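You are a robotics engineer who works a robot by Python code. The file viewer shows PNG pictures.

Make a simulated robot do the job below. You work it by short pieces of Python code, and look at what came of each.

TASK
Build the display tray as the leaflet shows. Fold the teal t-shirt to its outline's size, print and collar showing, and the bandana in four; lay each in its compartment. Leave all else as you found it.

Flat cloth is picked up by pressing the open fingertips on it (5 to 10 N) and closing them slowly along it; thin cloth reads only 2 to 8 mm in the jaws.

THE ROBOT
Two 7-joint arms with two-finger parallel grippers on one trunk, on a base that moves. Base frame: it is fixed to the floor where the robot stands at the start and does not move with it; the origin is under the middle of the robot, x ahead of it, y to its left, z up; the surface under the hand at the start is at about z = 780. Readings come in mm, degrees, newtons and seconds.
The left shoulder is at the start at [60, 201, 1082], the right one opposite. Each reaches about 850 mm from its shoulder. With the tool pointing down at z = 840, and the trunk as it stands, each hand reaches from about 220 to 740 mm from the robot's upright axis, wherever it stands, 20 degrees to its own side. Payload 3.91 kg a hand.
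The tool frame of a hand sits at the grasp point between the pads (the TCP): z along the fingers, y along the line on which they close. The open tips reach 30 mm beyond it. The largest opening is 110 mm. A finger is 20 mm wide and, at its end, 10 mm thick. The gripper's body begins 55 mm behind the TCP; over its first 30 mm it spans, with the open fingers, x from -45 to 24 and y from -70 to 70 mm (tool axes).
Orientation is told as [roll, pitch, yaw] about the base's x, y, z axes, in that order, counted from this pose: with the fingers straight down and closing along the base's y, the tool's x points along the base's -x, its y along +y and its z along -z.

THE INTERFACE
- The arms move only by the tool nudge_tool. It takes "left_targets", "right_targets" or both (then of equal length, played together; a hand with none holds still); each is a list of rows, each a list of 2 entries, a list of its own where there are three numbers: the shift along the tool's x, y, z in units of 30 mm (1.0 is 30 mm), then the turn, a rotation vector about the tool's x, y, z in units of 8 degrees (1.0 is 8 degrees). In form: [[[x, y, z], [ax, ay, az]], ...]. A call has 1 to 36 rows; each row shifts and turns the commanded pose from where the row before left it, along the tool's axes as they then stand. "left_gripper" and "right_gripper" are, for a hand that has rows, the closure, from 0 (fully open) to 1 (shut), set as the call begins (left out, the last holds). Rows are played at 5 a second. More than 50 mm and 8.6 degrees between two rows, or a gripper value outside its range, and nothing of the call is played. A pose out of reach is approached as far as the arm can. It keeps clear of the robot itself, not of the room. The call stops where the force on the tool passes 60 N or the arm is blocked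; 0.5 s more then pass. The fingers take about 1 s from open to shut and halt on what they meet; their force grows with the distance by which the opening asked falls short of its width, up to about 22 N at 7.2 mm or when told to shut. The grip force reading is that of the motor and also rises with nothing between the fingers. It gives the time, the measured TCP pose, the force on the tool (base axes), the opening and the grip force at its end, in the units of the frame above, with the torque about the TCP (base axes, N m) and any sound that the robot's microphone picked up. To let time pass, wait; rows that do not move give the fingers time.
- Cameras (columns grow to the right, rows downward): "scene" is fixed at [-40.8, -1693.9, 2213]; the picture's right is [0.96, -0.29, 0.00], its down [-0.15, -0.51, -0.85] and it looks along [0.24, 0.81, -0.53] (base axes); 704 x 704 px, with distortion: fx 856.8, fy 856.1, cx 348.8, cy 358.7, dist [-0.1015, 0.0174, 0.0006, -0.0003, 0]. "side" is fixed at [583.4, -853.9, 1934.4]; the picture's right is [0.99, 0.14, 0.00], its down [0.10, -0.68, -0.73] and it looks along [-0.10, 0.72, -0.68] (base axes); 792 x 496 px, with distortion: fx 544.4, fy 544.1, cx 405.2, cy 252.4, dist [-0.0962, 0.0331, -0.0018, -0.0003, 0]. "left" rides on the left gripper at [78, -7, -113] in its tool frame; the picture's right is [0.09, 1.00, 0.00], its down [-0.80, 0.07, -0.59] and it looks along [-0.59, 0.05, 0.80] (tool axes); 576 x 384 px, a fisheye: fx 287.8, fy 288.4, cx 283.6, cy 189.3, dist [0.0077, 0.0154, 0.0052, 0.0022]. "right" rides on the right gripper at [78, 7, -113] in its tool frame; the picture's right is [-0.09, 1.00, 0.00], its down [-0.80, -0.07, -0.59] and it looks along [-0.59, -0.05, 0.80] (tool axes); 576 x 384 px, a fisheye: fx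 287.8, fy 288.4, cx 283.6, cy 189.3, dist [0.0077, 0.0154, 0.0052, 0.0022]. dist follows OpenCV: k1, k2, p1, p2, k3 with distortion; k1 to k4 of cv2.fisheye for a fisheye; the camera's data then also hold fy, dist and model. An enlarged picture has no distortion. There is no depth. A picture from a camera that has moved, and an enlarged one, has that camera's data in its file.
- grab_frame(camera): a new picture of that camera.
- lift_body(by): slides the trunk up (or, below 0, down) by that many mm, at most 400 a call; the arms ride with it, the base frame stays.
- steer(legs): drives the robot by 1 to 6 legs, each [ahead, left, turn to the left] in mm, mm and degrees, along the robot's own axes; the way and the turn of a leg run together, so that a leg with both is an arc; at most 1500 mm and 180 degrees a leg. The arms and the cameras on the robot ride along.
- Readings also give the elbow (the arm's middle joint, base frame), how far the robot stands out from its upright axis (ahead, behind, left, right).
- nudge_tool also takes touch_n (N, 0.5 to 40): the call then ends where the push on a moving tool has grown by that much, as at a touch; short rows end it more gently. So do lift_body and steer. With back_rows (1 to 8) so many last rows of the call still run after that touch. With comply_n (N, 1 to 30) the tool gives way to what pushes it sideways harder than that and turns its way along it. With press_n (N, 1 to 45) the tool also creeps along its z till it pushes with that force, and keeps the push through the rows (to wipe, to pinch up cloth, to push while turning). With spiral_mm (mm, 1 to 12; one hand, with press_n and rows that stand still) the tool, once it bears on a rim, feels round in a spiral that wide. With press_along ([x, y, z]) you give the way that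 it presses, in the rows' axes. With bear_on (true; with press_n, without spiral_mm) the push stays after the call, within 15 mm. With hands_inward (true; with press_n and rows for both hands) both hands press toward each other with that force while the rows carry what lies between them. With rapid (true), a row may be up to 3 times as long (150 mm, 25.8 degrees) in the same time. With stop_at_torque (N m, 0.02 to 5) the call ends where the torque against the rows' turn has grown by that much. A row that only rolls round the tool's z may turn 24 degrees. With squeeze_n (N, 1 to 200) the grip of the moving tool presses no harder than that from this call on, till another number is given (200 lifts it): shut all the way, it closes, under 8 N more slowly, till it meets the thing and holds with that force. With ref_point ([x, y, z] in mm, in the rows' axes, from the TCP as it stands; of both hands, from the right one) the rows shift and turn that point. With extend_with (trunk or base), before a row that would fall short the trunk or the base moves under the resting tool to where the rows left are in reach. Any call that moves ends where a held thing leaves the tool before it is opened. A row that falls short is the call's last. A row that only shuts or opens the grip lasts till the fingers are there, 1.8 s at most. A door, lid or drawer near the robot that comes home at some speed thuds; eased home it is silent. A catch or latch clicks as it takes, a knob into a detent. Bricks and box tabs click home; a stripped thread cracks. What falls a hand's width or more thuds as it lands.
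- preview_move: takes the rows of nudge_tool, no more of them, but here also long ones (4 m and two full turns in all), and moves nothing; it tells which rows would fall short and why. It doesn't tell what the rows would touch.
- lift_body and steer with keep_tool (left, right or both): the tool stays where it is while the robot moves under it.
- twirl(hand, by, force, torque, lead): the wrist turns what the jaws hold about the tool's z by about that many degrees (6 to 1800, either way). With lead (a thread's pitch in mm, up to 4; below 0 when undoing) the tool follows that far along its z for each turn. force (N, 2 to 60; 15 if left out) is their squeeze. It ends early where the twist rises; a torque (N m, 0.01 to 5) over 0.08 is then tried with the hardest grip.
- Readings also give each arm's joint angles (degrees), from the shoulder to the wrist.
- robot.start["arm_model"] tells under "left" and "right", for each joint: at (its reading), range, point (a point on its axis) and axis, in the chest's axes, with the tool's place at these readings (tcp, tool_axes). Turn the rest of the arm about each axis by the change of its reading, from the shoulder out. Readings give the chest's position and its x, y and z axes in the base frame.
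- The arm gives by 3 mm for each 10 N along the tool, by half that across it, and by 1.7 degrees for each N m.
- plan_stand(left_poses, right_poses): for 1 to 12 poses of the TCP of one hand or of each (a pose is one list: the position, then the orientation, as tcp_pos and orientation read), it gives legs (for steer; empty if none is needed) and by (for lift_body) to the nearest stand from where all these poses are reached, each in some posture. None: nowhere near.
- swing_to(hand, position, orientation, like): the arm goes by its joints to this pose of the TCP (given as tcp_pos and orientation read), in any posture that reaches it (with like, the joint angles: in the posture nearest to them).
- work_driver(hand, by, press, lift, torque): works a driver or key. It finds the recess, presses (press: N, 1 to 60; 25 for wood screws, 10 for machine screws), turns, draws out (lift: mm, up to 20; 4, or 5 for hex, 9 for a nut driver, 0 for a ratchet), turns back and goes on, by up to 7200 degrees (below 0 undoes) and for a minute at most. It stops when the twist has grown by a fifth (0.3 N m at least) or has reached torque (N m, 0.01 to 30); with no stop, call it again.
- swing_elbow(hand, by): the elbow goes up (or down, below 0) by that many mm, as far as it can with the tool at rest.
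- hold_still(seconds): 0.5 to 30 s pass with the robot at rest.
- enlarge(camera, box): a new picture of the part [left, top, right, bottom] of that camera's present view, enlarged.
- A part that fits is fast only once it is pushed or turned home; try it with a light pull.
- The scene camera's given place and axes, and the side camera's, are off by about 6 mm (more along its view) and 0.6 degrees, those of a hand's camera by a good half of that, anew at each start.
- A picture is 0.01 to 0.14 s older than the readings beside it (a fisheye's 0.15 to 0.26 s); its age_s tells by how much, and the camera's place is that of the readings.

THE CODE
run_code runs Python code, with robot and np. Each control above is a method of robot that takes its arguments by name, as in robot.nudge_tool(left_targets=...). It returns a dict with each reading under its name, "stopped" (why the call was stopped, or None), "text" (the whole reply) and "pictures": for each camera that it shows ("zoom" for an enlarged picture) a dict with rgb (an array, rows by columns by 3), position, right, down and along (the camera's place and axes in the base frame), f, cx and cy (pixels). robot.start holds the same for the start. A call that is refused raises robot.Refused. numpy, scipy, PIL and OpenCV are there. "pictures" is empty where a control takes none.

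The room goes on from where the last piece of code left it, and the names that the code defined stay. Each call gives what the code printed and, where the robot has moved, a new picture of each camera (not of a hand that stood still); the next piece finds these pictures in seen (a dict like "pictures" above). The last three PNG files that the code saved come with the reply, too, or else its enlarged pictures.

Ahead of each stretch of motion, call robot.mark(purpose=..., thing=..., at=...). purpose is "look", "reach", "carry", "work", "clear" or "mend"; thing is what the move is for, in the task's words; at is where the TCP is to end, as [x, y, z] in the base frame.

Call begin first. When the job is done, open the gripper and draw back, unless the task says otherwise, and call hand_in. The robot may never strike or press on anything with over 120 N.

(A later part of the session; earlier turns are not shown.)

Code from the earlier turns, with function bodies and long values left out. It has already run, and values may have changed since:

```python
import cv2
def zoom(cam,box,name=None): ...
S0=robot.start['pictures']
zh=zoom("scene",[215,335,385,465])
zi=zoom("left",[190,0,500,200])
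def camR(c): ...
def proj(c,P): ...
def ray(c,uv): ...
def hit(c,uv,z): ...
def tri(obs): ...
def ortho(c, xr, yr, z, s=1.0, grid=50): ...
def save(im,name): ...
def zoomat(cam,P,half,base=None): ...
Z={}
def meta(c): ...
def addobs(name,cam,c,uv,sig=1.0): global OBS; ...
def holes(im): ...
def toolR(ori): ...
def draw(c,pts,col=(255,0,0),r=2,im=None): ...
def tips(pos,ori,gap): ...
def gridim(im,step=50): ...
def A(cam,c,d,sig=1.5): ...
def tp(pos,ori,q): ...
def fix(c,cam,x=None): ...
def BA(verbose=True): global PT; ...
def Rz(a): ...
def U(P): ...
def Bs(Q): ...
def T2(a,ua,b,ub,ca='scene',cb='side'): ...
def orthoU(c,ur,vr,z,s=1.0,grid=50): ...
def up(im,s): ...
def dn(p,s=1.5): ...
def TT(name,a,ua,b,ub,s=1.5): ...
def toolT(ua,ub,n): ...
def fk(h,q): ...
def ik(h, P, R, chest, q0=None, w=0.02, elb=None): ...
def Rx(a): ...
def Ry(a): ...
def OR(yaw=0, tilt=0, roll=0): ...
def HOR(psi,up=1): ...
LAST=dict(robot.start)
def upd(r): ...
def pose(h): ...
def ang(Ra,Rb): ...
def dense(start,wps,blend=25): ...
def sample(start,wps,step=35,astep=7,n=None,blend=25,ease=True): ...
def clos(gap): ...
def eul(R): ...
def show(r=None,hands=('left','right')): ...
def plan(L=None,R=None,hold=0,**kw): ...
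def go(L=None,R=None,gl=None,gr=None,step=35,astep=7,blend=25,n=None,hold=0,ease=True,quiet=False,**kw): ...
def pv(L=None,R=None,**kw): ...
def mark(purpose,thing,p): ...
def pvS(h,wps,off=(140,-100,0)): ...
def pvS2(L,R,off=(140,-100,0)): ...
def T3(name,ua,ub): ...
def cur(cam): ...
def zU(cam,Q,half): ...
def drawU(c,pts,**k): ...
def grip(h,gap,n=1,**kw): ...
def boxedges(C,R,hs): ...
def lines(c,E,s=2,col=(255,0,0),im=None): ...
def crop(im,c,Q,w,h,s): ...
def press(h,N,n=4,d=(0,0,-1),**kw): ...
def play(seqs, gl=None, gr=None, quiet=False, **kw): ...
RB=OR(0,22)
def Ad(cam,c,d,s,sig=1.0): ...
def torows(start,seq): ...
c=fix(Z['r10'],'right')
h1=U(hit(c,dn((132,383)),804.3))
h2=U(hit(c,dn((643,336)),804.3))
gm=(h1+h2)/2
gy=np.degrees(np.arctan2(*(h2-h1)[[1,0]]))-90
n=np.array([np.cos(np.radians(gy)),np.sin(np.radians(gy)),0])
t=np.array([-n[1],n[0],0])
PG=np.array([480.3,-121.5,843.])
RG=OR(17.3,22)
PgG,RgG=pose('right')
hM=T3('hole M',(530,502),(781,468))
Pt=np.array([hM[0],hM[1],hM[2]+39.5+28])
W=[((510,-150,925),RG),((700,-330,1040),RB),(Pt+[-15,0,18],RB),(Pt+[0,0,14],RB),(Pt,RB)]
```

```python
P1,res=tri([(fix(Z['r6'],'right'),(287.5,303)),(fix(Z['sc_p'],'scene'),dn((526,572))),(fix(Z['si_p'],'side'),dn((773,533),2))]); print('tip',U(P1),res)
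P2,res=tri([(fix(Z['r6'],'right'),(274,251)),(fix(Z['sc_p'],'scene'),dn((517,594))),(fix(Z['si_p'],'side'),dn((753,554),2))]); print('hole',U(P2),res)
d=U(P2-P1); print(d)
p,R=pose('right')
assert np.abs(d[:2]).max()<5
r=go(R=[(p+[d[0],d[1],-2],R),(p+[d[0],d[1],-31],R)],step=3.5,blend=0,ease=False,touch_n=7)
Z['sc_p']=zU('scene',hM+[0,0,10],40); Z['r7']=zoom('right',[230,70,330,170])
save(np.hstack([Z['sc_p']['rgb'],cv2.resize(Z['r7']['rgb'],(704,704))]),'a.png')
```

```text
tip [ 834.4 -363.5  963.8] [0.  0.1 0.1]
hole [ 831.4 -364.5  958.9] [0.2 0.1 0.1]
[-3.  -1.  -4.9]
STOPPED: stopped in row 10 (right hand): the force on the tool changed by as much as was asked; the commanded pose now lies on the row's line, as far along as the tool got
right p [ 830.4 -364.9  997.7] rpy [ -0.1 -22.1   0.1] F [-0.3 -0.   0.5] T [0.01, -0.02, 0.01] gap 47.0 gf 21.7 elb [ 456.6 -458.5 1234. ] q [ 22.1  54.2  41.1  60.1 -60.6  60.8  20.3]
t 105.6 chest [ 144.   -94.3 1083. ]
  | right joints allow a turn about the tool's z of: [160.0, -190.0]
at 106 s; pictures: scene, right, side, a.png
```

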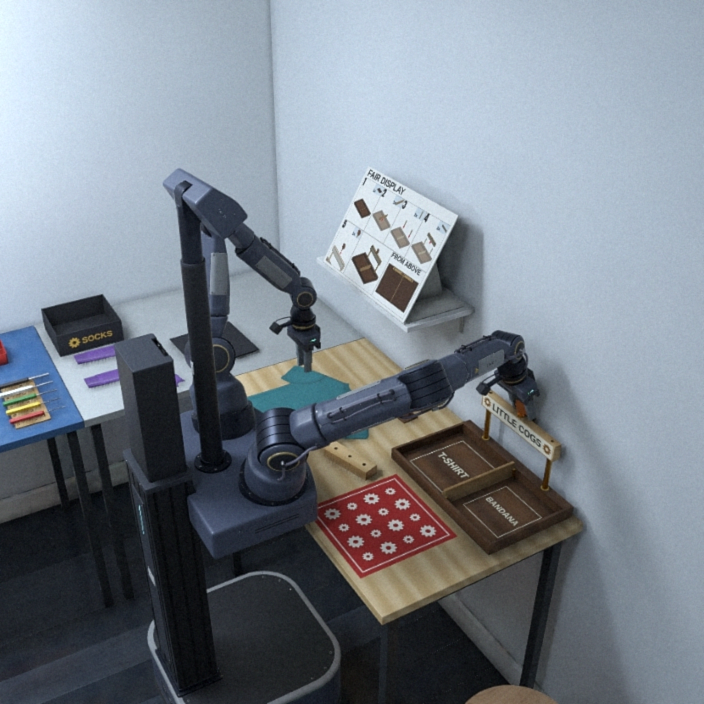

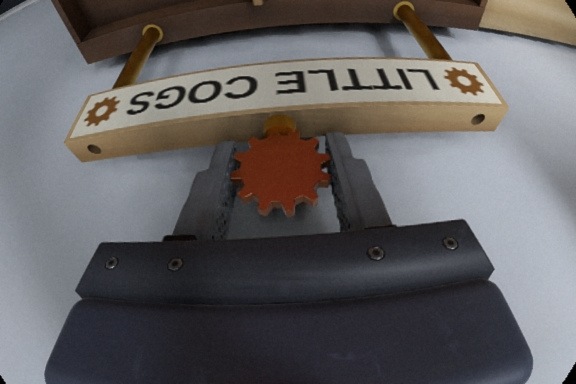

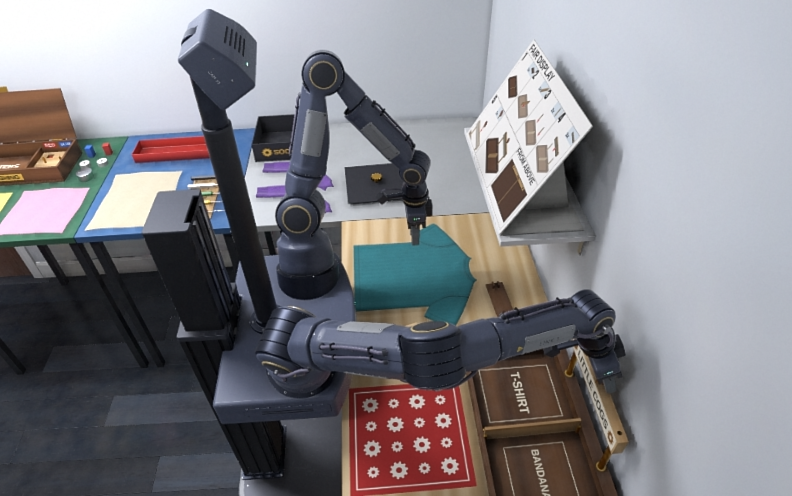

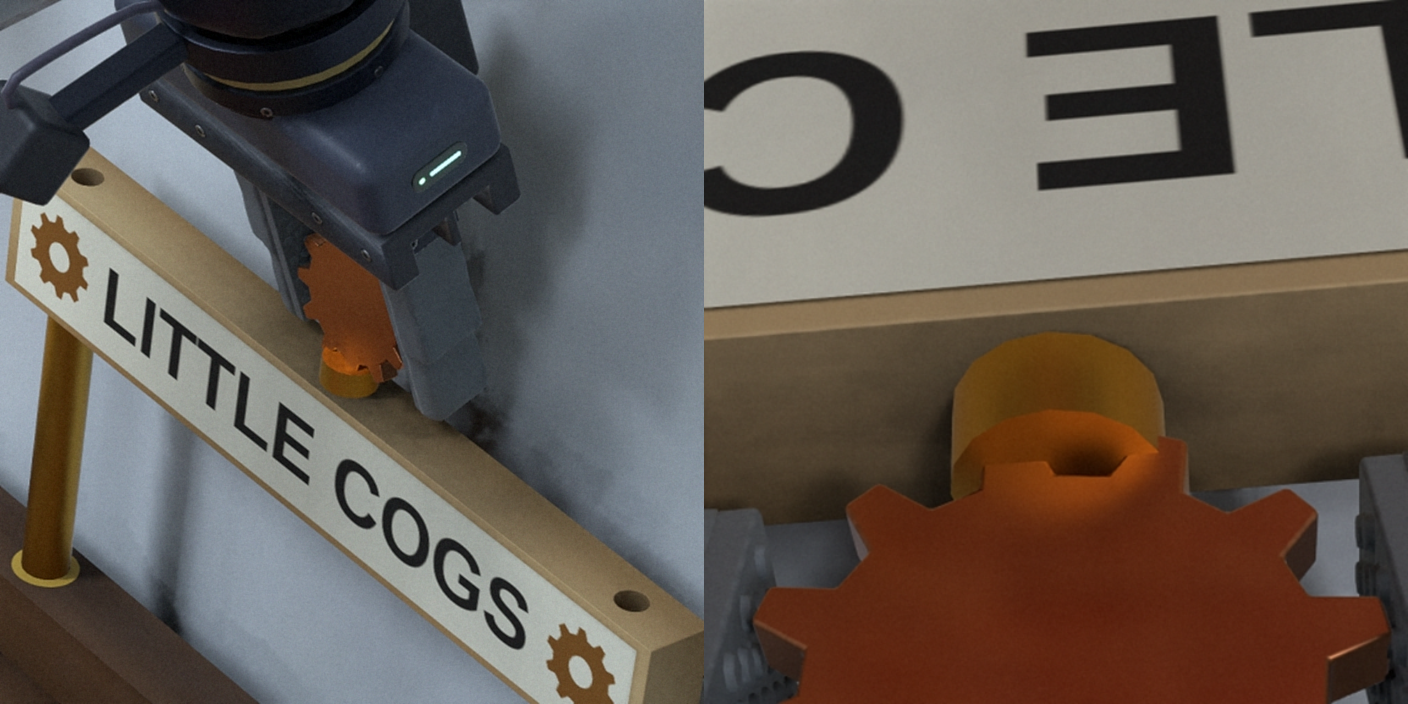

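```python
Z['si_s']=zoom('side',[335,205,490,335]); Z['l_s']=zoom('left',[100,0,480,230])
a=orthoU(fix(Z['si_s'],'side'),(270,720),(-100,440),781,1.5,50); b=orthoU(fix(cur('left'),'left'),(270,720),(-100,440),781,1.5,50)
c=orthoU(fix(zi,'left'),(270,720),(-100,440),781,1.5,50); d=orthoU(fix(zh,'scene'),(270,720),(-100,440),781,1.5,50)
save(np.vstack([np.hstack([a,b]),np.hstack([c,d])]),'a.png')
```

```text
at 106 s; pictures: a.png
```

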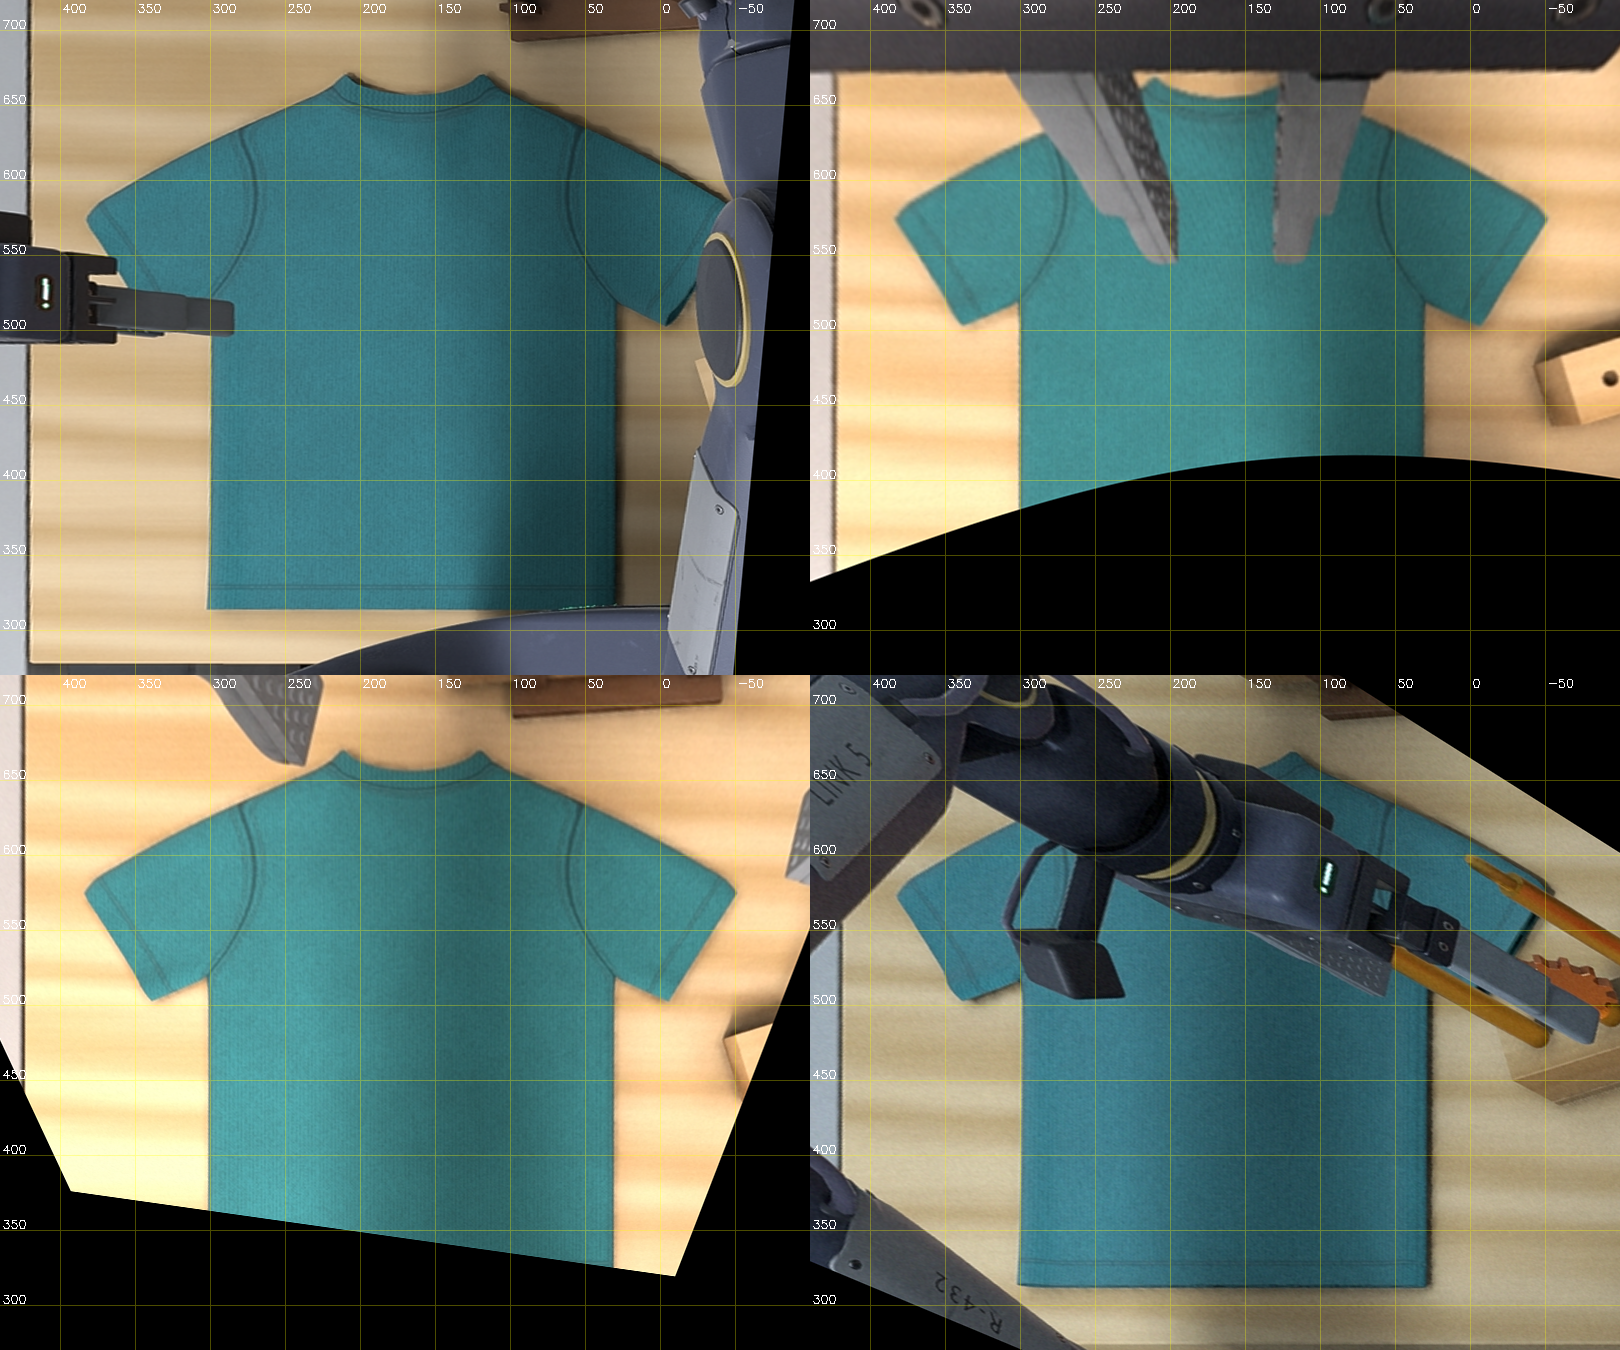

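```python
sc=fix(S0['scene'],'scene'); si=fix(S0['side'],'side')
save(np.hstack([orthoU(sc,(-600,500),(200,900),778,0.8,100),orthoU(si,(-600,500),(200,900),778,0.8,100)]),'a.png')
Z['sc_b']=zoom('scene',[20,400,400,704]); save(up(Z['sc_b']['rgb'],1.5),'b.png')
Z['si_b']=zoom('side',[20,200,400,496]); save(up(Z['si_b']['rgb'],1.5),'c.png')
```

```text
at 106 s; pictures: a.png, b.png, c.png
```

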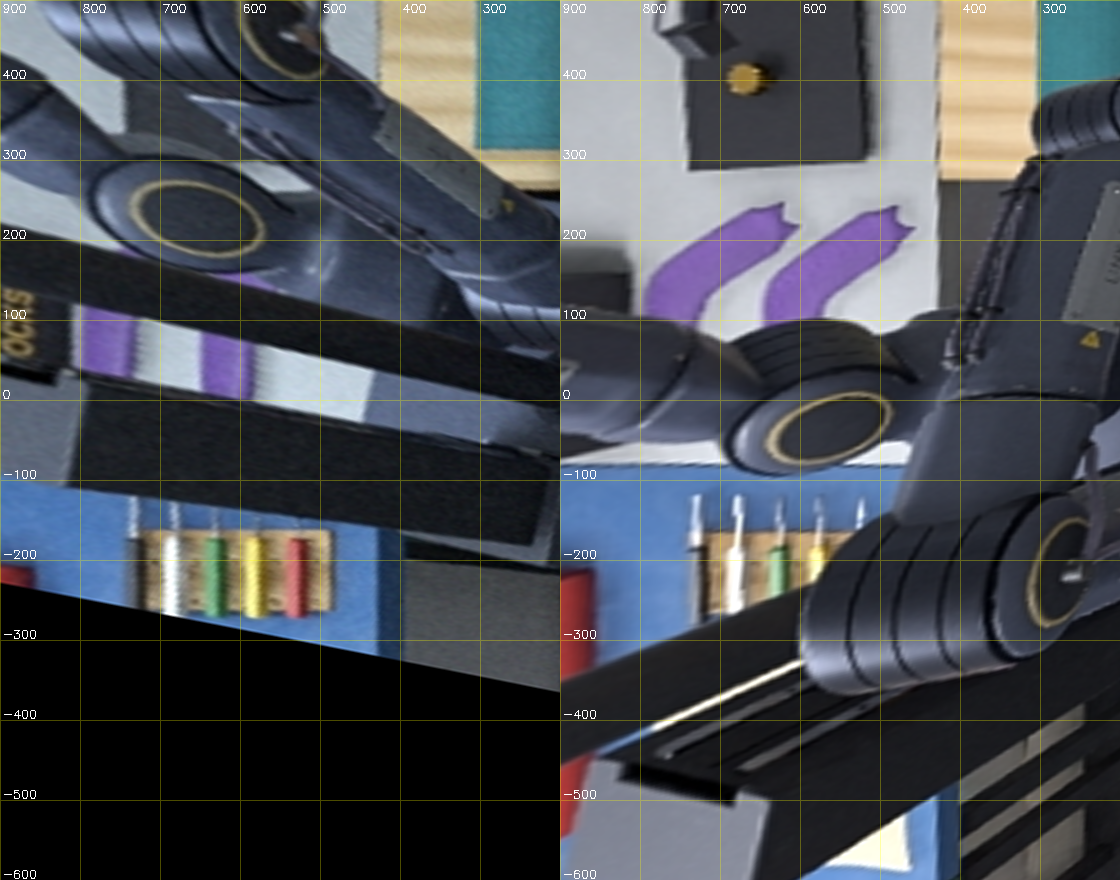

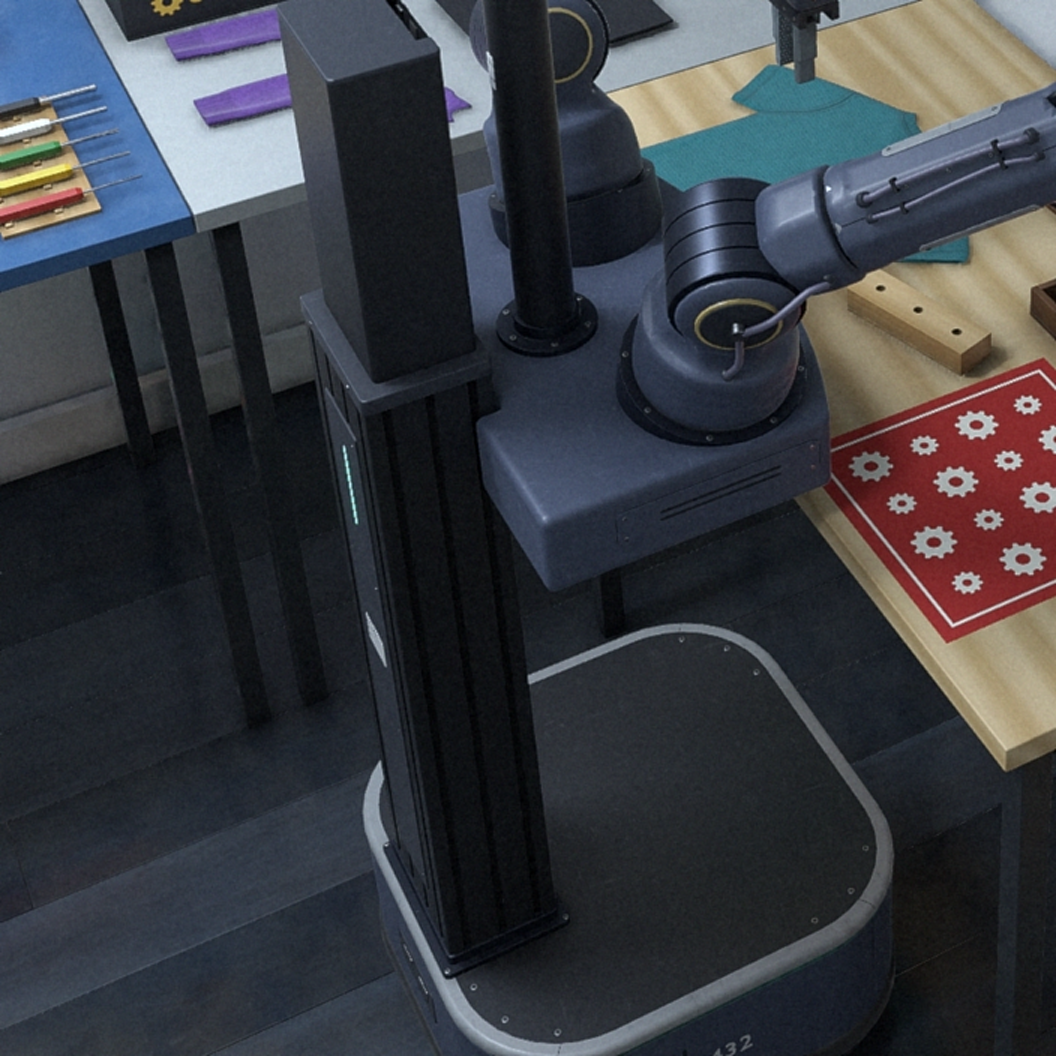

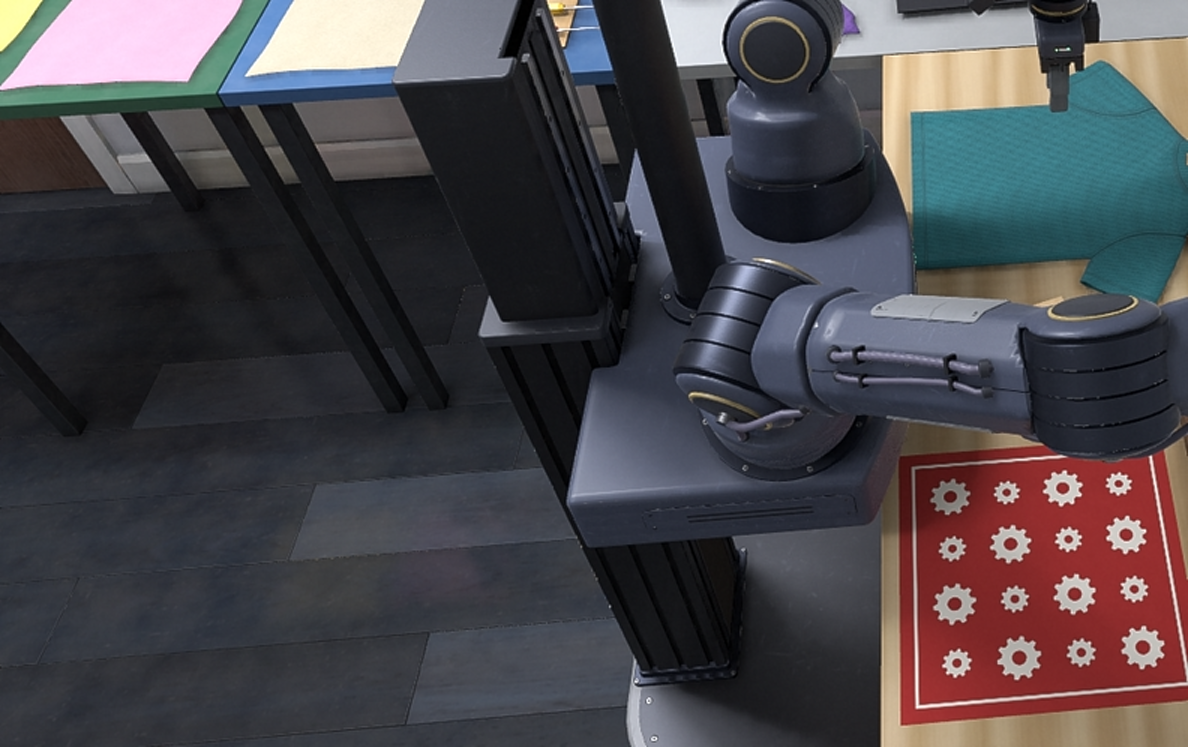

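```python
c=fix(Z['sc_b'],'scene')
for p in[(258,725),(316,703),(615,636)]: print('leg foot',U(hit(c,dn(p),0)))
a,b=Z['sc_b'],Z['si_b']
TT('mast foot screw',a,(566,917),b,(735,676)); P=TT('base screw',a,(474,987),b,(649,701))
for p in[(700,625),(600,648),(800,700),(860,790),(893,860),(750,985),(600,1045),(364,810),(420,960)]: print('base rim rel',U(hit(c,dn(p),P[2]))-[143,-94,0])
```

```text
leg foot [-120.9  455.7    0. ]
leg foot [-48.4 454.1   0. ]
leg foot [318.  370.1   0. ]
mast foot screw [  38.7 -183.7  252.9] [2.3 2.3]
base screw [ -69.4 -205.8  246.3] [0.1 0.1]
base rim rel [184.1 206.2 246.3]
base rim rel [ 70.9 231.4 246.3]
base rim rel [231.   49.8 246.3]
base rim rel [228.  -91.8 246.3]
base rim rel [ 213.7 -187.1  246.3]
base rim rel [  20.4 -244.6  246.3]
base rim rel [-132.  -231.3  246.3]
base rim rel [-234.9  147.   246.3]
base rim rel [-247.3  -56.4  246.3]
at 106 s; pictures: none, as the robot has not moved
```

```python
def pvE(L,R,stand):
    off=U(LAST['chest position'])*[1,1,0]-np.array([stand[0],stand[1],0]); a={}
    for h,w in(('left',L),('right',R)):
        a[h+'_targets']=torows(pose(h),[(np.array(p,float)+off,R_) for p,R_ in w])
    try: print(robot.preview_move(**a)['text'])
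    except robot.Refused as e: print('refused',e)
D=OR(0,0)
def tip(p,R): return (np.array(p,float)-30*R[:,2],R)
print(OR(0,0,30)[:,2])
f1R=[((560,-60,950),D),tip((562,-30,780),D),tip((562,94,900),OR(0,0,-15)),tip((562,215,790),OR(0,0,-35)),tip((562,280,850),OR(0,0,-15))]
f1L=[((340,250,950),D),tip((326,50,780),D),tip((326,94,825),OR(0,0,-15)),tip((326,135,790),OR(0,0,-35)),tip((326,200,850),OR(0,0,-15))]
f2far=[tip((562,362,850),D),tip((562,362,780),D),tip((562,238,900),OR(0,0,15)),tip((562,117,790),OR(0,0,35)),tip((562,60,850),OR(0,0,15))]
f2near=[tip((326,282,850),D),tip((326,282,780),D),tip((326,238,825),OR(0,0,15)),tip((326,197,790),OR(0,0,35)),tip((326,140,850),OR(0,0,15))]
for stand in[(10,160),(30,160)]:
    print(stand)
    pvE(f1L+f2near,f1R+f2far,stand)
    pvE(f1L+[tip((380,362,900),D)]+f2far,f1R+[tip((520,60,900),D)]+f2near,stand)
```

```text
[ 0.   0.5 -0.9]
(10, 160)
every row is in reach
every row is in reach
(30, 160)
every row is in reach
every row is in reach
at 106 s; pictures: scene, side
```

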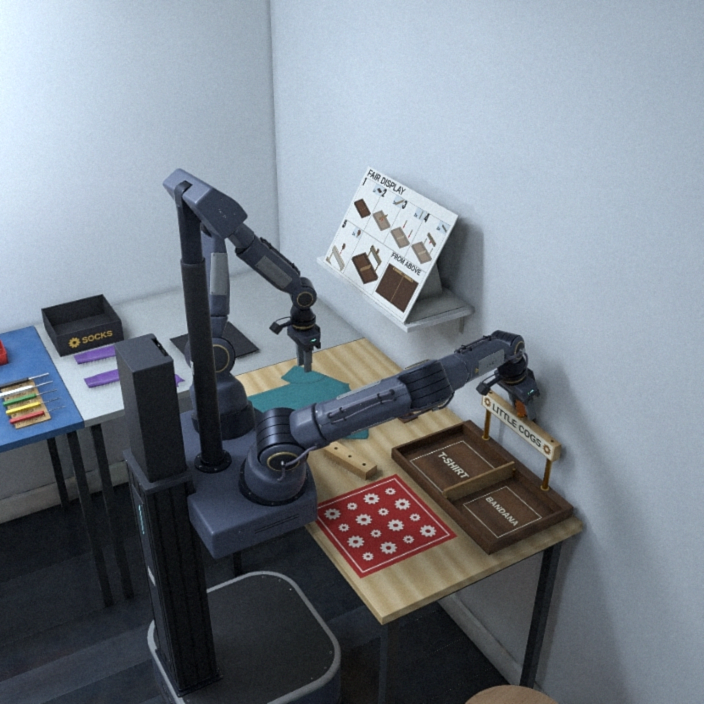

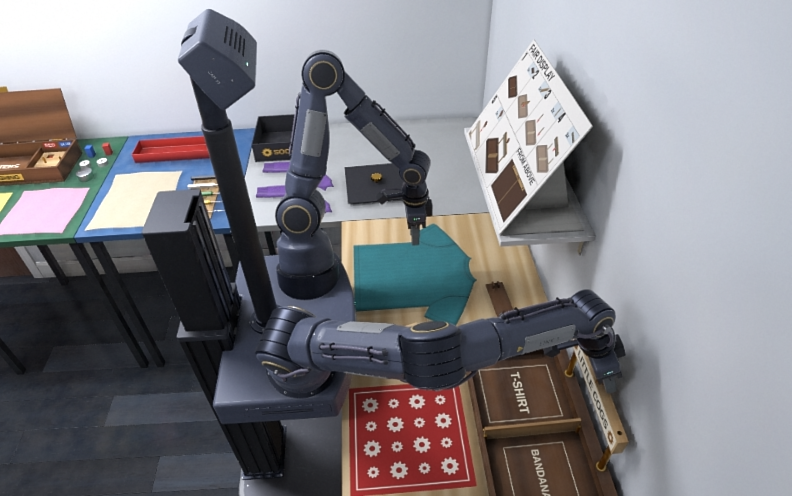

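```python
p,R=pose('right')
sR=[(p,R)]*3+sample((p,R),[(p-62*R[:,2],R),(p-62*R[:,2]-[50,0,0],R),((645,-310,930),D)],blend=18,step=32)
sL=sample(pose('left'),[((475,-40,930),D)],n=len(sR))
print(robot.preview_move(left_targets=torows(pose('left'),sL),right_targets=torows(pose('right'),sR))['text'])
mark('clear','gear topper',sR[-1][0])
r=play({'left':sL,'right':sR},gr=66)
Z['sc_h']=zU('scene',(800,-364,920),75); save(up(Z['sc_h']['rgb'],1.3),'a.png')
```

```text
every row is in reach
left p [475.4 -40.1 929.4] rpy [0.  0.  0.1] F [-0.1  0.2 -0.1] T [-0.02, -0.03, 0.0] gap 30.2 gf 0.1 elb [ 358.9  114.2 1382. ] q [-31.5  33.2  -1.8 122.5 -27.3  37.7  53.5]
right p [ 644.  -310.5  931. ] rpy [-0.1  0.4  0. ] F [ 0.1 -0.4  0.4] T [0.06, 0.03, 0.01] gap 66.1 gf 0.1 elb [ 416.6 -475.9 1273. ] q [ 26.3  44.7  39.6  93.9 -53.7  64.6  36.2]
t 108.9 chest [ 143.9  -94.8 1082.8]
  | left joints allow a turn about the tool's z of: [260.0, -200.0]
  | right joints allow a turn about the tool's z of: [210.0, -220.0]
at 109 s; pictures: scene, right, left, side, a.png
```

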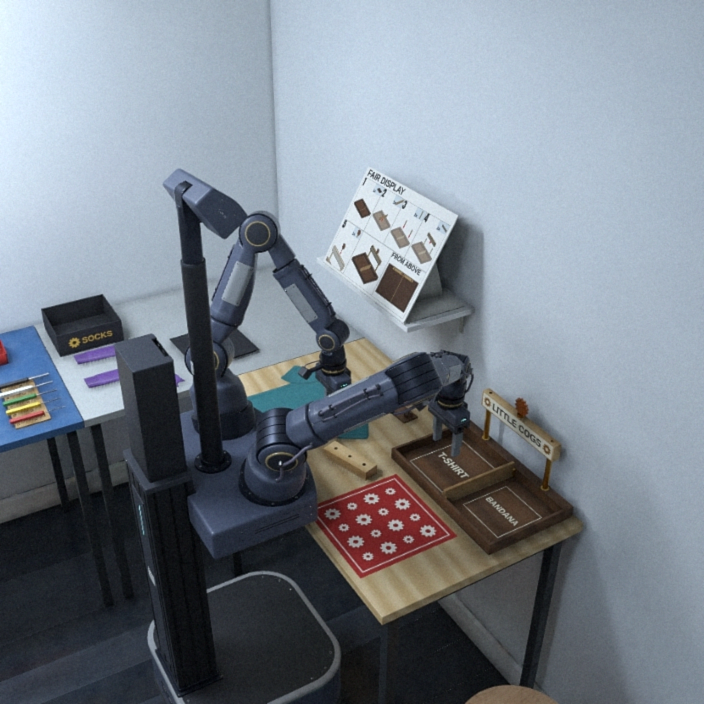

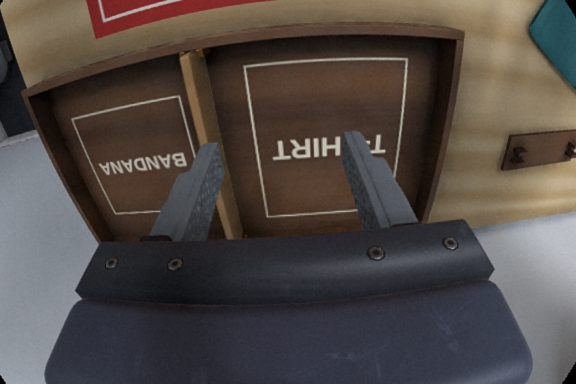

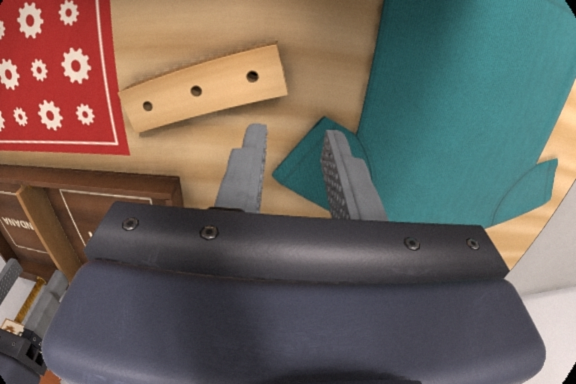

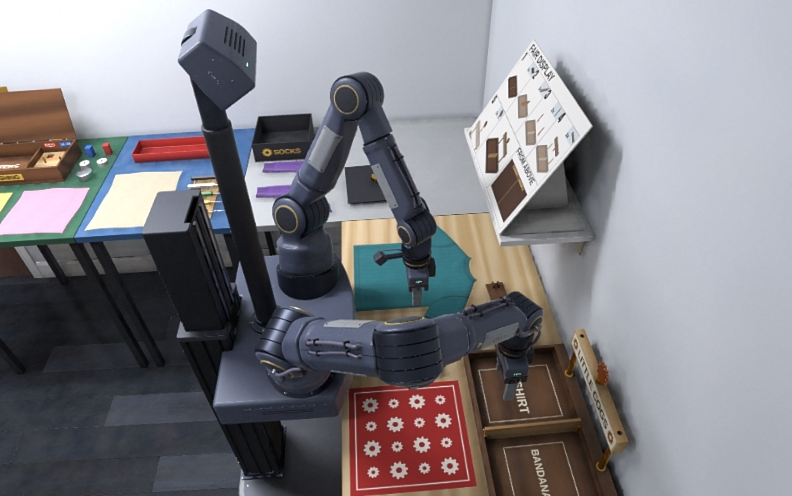

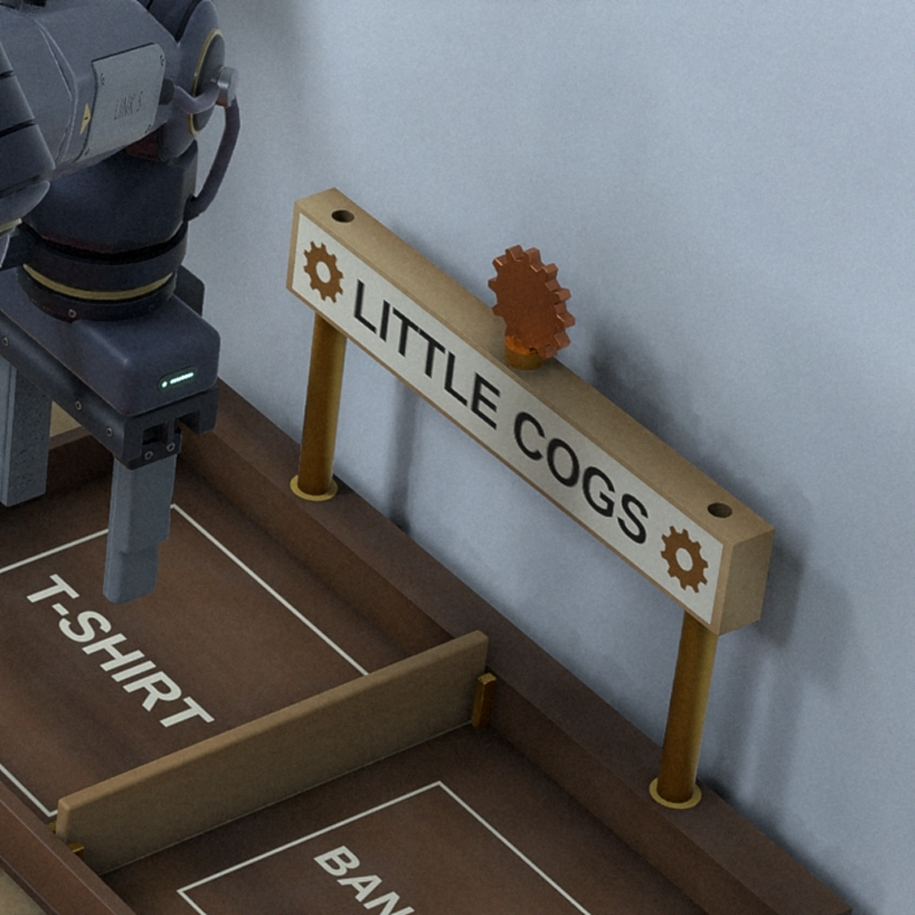

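```python
mark('reach','teal t-shirt',(520,-60,931))
r=upd(robot.steer(legs=[[-123,248,-0.2]])); show(r); print(r['robot x, y, heading'],r['stands out'])
```

```text
left p [348.2 209.8 929.3] rpy [0.  0.1 0. ] F [0.6 0.1 0. ] T [0.01, 0.08, 0.0] gap 30.2 gf 0.0 elb [ 232.1  365.2 1381.9] q [-31.4  33.2  -1.8 122.4 -27.3  37.7  53.4]
right p [516.7 -61.3 930.5] rpy [ 0.   0.4 -0.1] F [ 0.1 -0.1  0.1] T [0.0, 0.01, 0.0] gap 66.1 gf 0.0 elb [ 287.6 -225.5 1272. ] q [ 26.3  44.8  39.6  93.7 -53.7  64.6  36.2]
t 110.9 chest [  16.4  155.6 1082.8]
[-22.1, 152.8, 13.1] [560.0, 290.0, 300.0, 460.0]
at 111 s; pictures: scene, right, left, side
```

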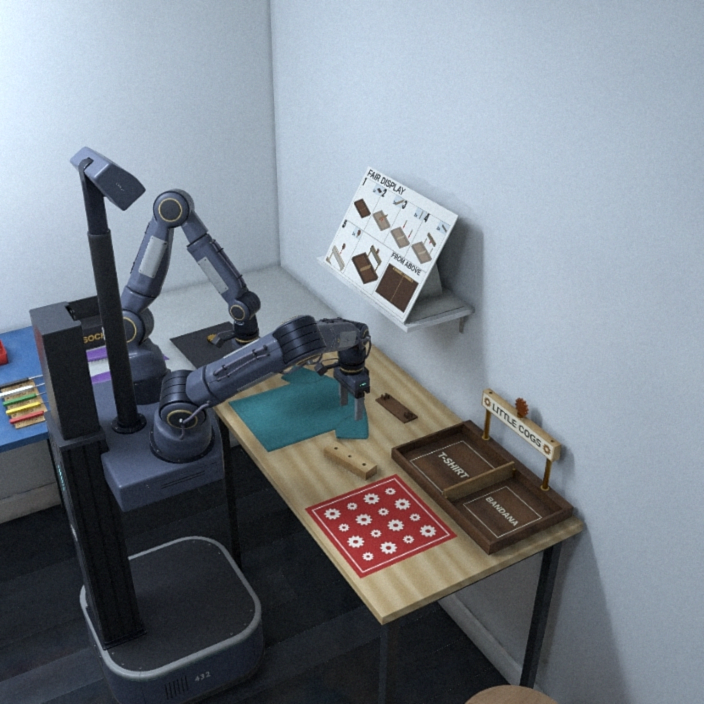

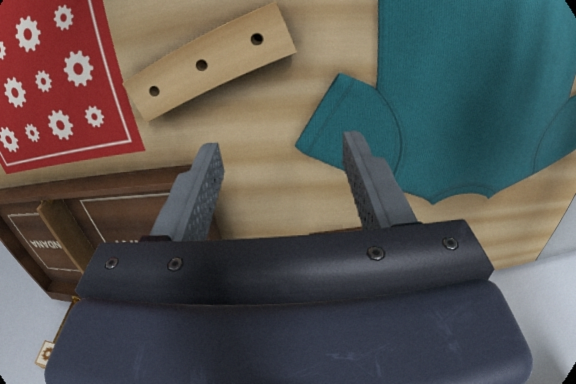

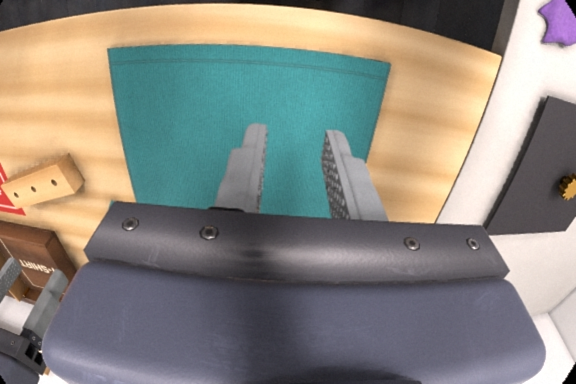

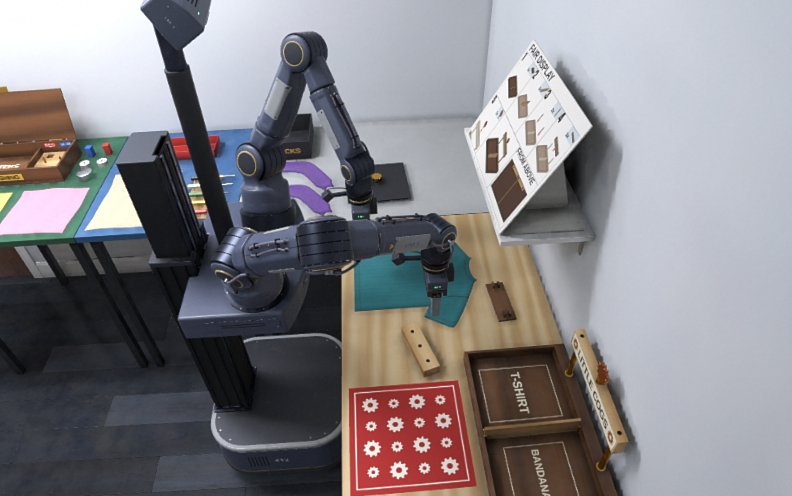

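```python
RF=OR(-32,0); PF=np.array([566.6,-22.5,818.]); PN=np.array([328,51,818.])
mark('reach','teal t-shirt',PF-[0,0,8])
r=go(L=[(PN+[0,10,40],D),(PN,D)],R=[(PF+[0,0,35],RF),(PF,RF)],gl=28,gr=28,blend=20,step=30)
Z['l6']=zoom('left',[190,50,390,250]); Z['r6']=zoom('right',[190,50,390,250])
def foot(h,z):
    p,R=pose(h); g=LAST[h+'_finger_gap']/2; E=[]
    for s in(-1,1):
        q=[p+R@[x,s*(g+y),30] for x,y in((-10,0),(10,0),(10,10),(-10,10))]; q=[np.array([a[0],a[1],z]) for a in q]
        E+=[(q[i],q[(i+1)%4]) for i in range(4)]
    return E
save(np.hstack([lines(fix(Z['l6'],'left'),foot('left',782),1.2),lines(fix(Z['r6'],'right'),foot('right',782),1.2)]),'a.png')
```

```text
left p [327.5  51.5 818.3] rpy [-0.  -0.1  0. ] F [0.1 0.3 0.3] T [-0.02, 0.0, 0.0] gap 27.2 gf 0.0 elb [ 274.7  194.2 1298. ] q [-48.8  64.4  -2.2 104.1 -24.7  28.5  71. ]
right p [565.9 -21.3 819. ] rpy [ -0.1   0.  -32. ] F [-0.  -0.2  0.2] T [0.03, -0.01, 0.0] gap 28.0 gf 0.1 elb [ 360.5 -176.6 1203. ] q [ 16.4  61.9  27.1  81.3 -57.3  55.4  69.8]
t 113.7 chest [  16.1  156.1 1082. ]
  | left joints allow a turn about the tool's z of: [270.0, -170.0]
  | right joints allow a turn about the tool's z of: [160.0, -250.0]
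at 114 s; pictures: scene, right, left, side, a.png
```

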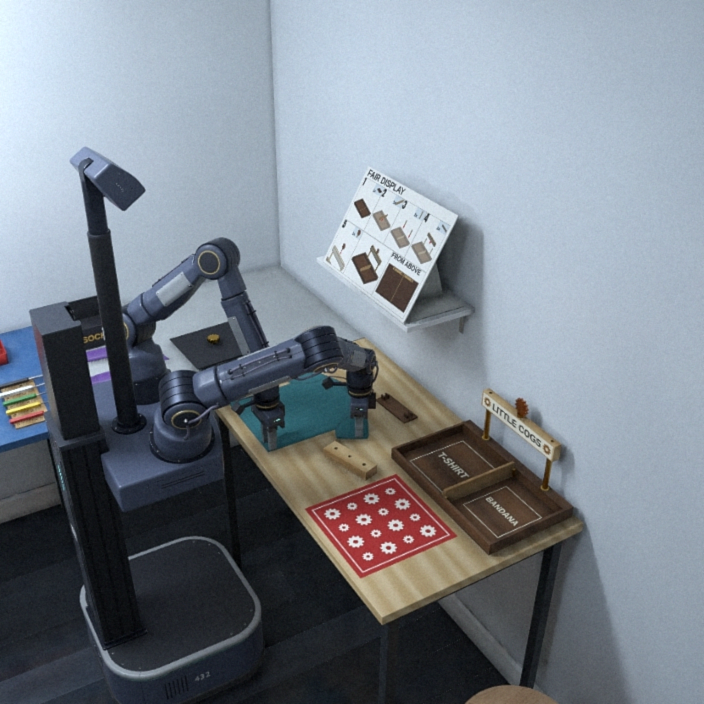

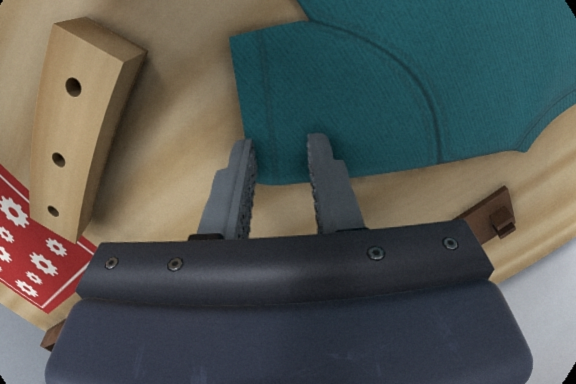

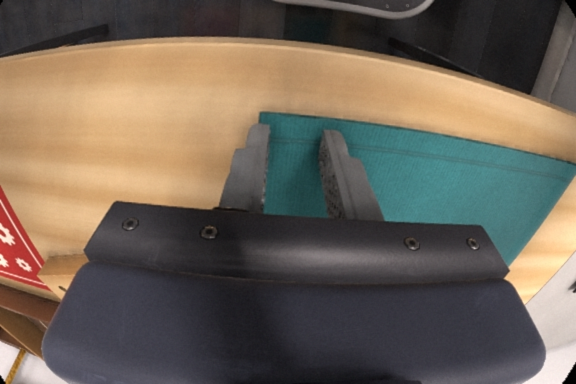

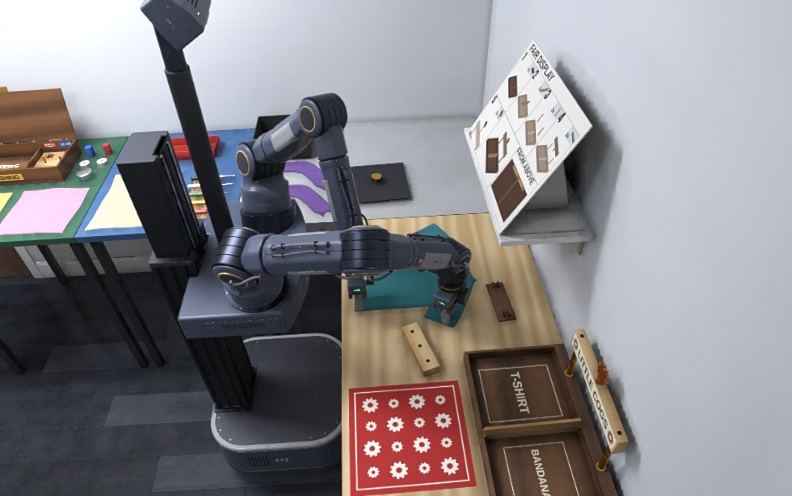

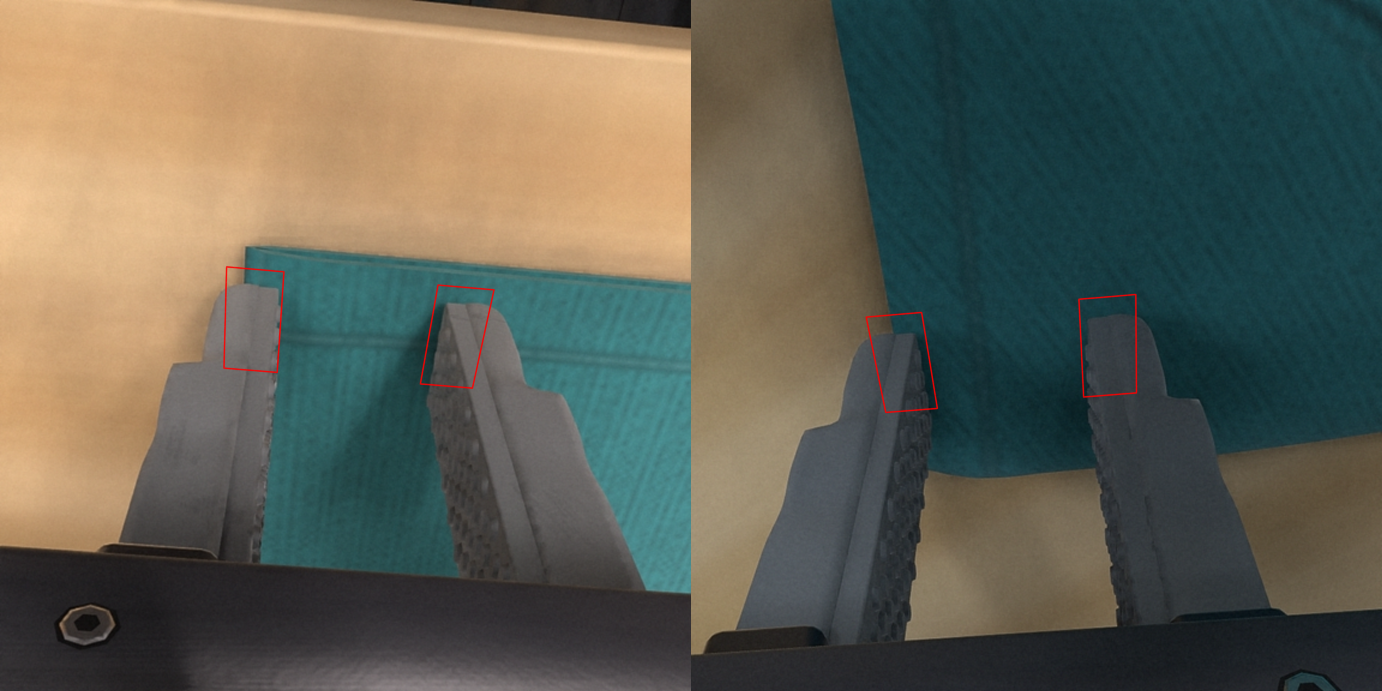

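```python
Z0=[[0,0,0],[0,0,0]]
r=upd(robot.nudge_tool(left_targets=[Z0]*6,right_targets=[Z0]*6,press_n=7)); show(r)
def handviews(name='a.png',box=[190,50,390,250],hs=('left','right')):
    zs=[zoom(h,box) for h in hs]; save(np.hstack([up(z_['rgb'],1.2) for z_ in zs]),name); return zs
zs=handviews()
```

```text
left p [327.7  51.5 812.3] rpy [ 0.1 -0.2  0.1] F [-0.1  0.9  7.4] T [0.13, 0.06, 0.0] gap 27.2 gf 0.0 elb [ 276.7  189.6 1293. ] q [-48.7  65.5  -2.5 103.6 -24.8  28.   71. ]
right p [566.2 -21.  812.3] rpy [ -0.2  -0.1 -32. ] F [-0.9 -0.8  7.9] T [0.04, 0.02, -0.01] gap 28.3 gf 0.4 elb [ 362.9 -175.1 1198. ] q [ 16.3  62.9  26.6  80.8 -57.6  54.9  69.9]
t 115.1 chest [  15.4  156.4 1082.2]
  | left_mean force: [0.05, 0.32, 3.36]
  | right_mean force: [-0.23, -0.68, 3.67]
  | left joints allow a turn about the tool's z of: [270.0, -170.0]
  | right joints allow a turn about the tool's z of: [160.0, -250.0]
at 115 s; pictures: scene, right, left, side, a.png
```

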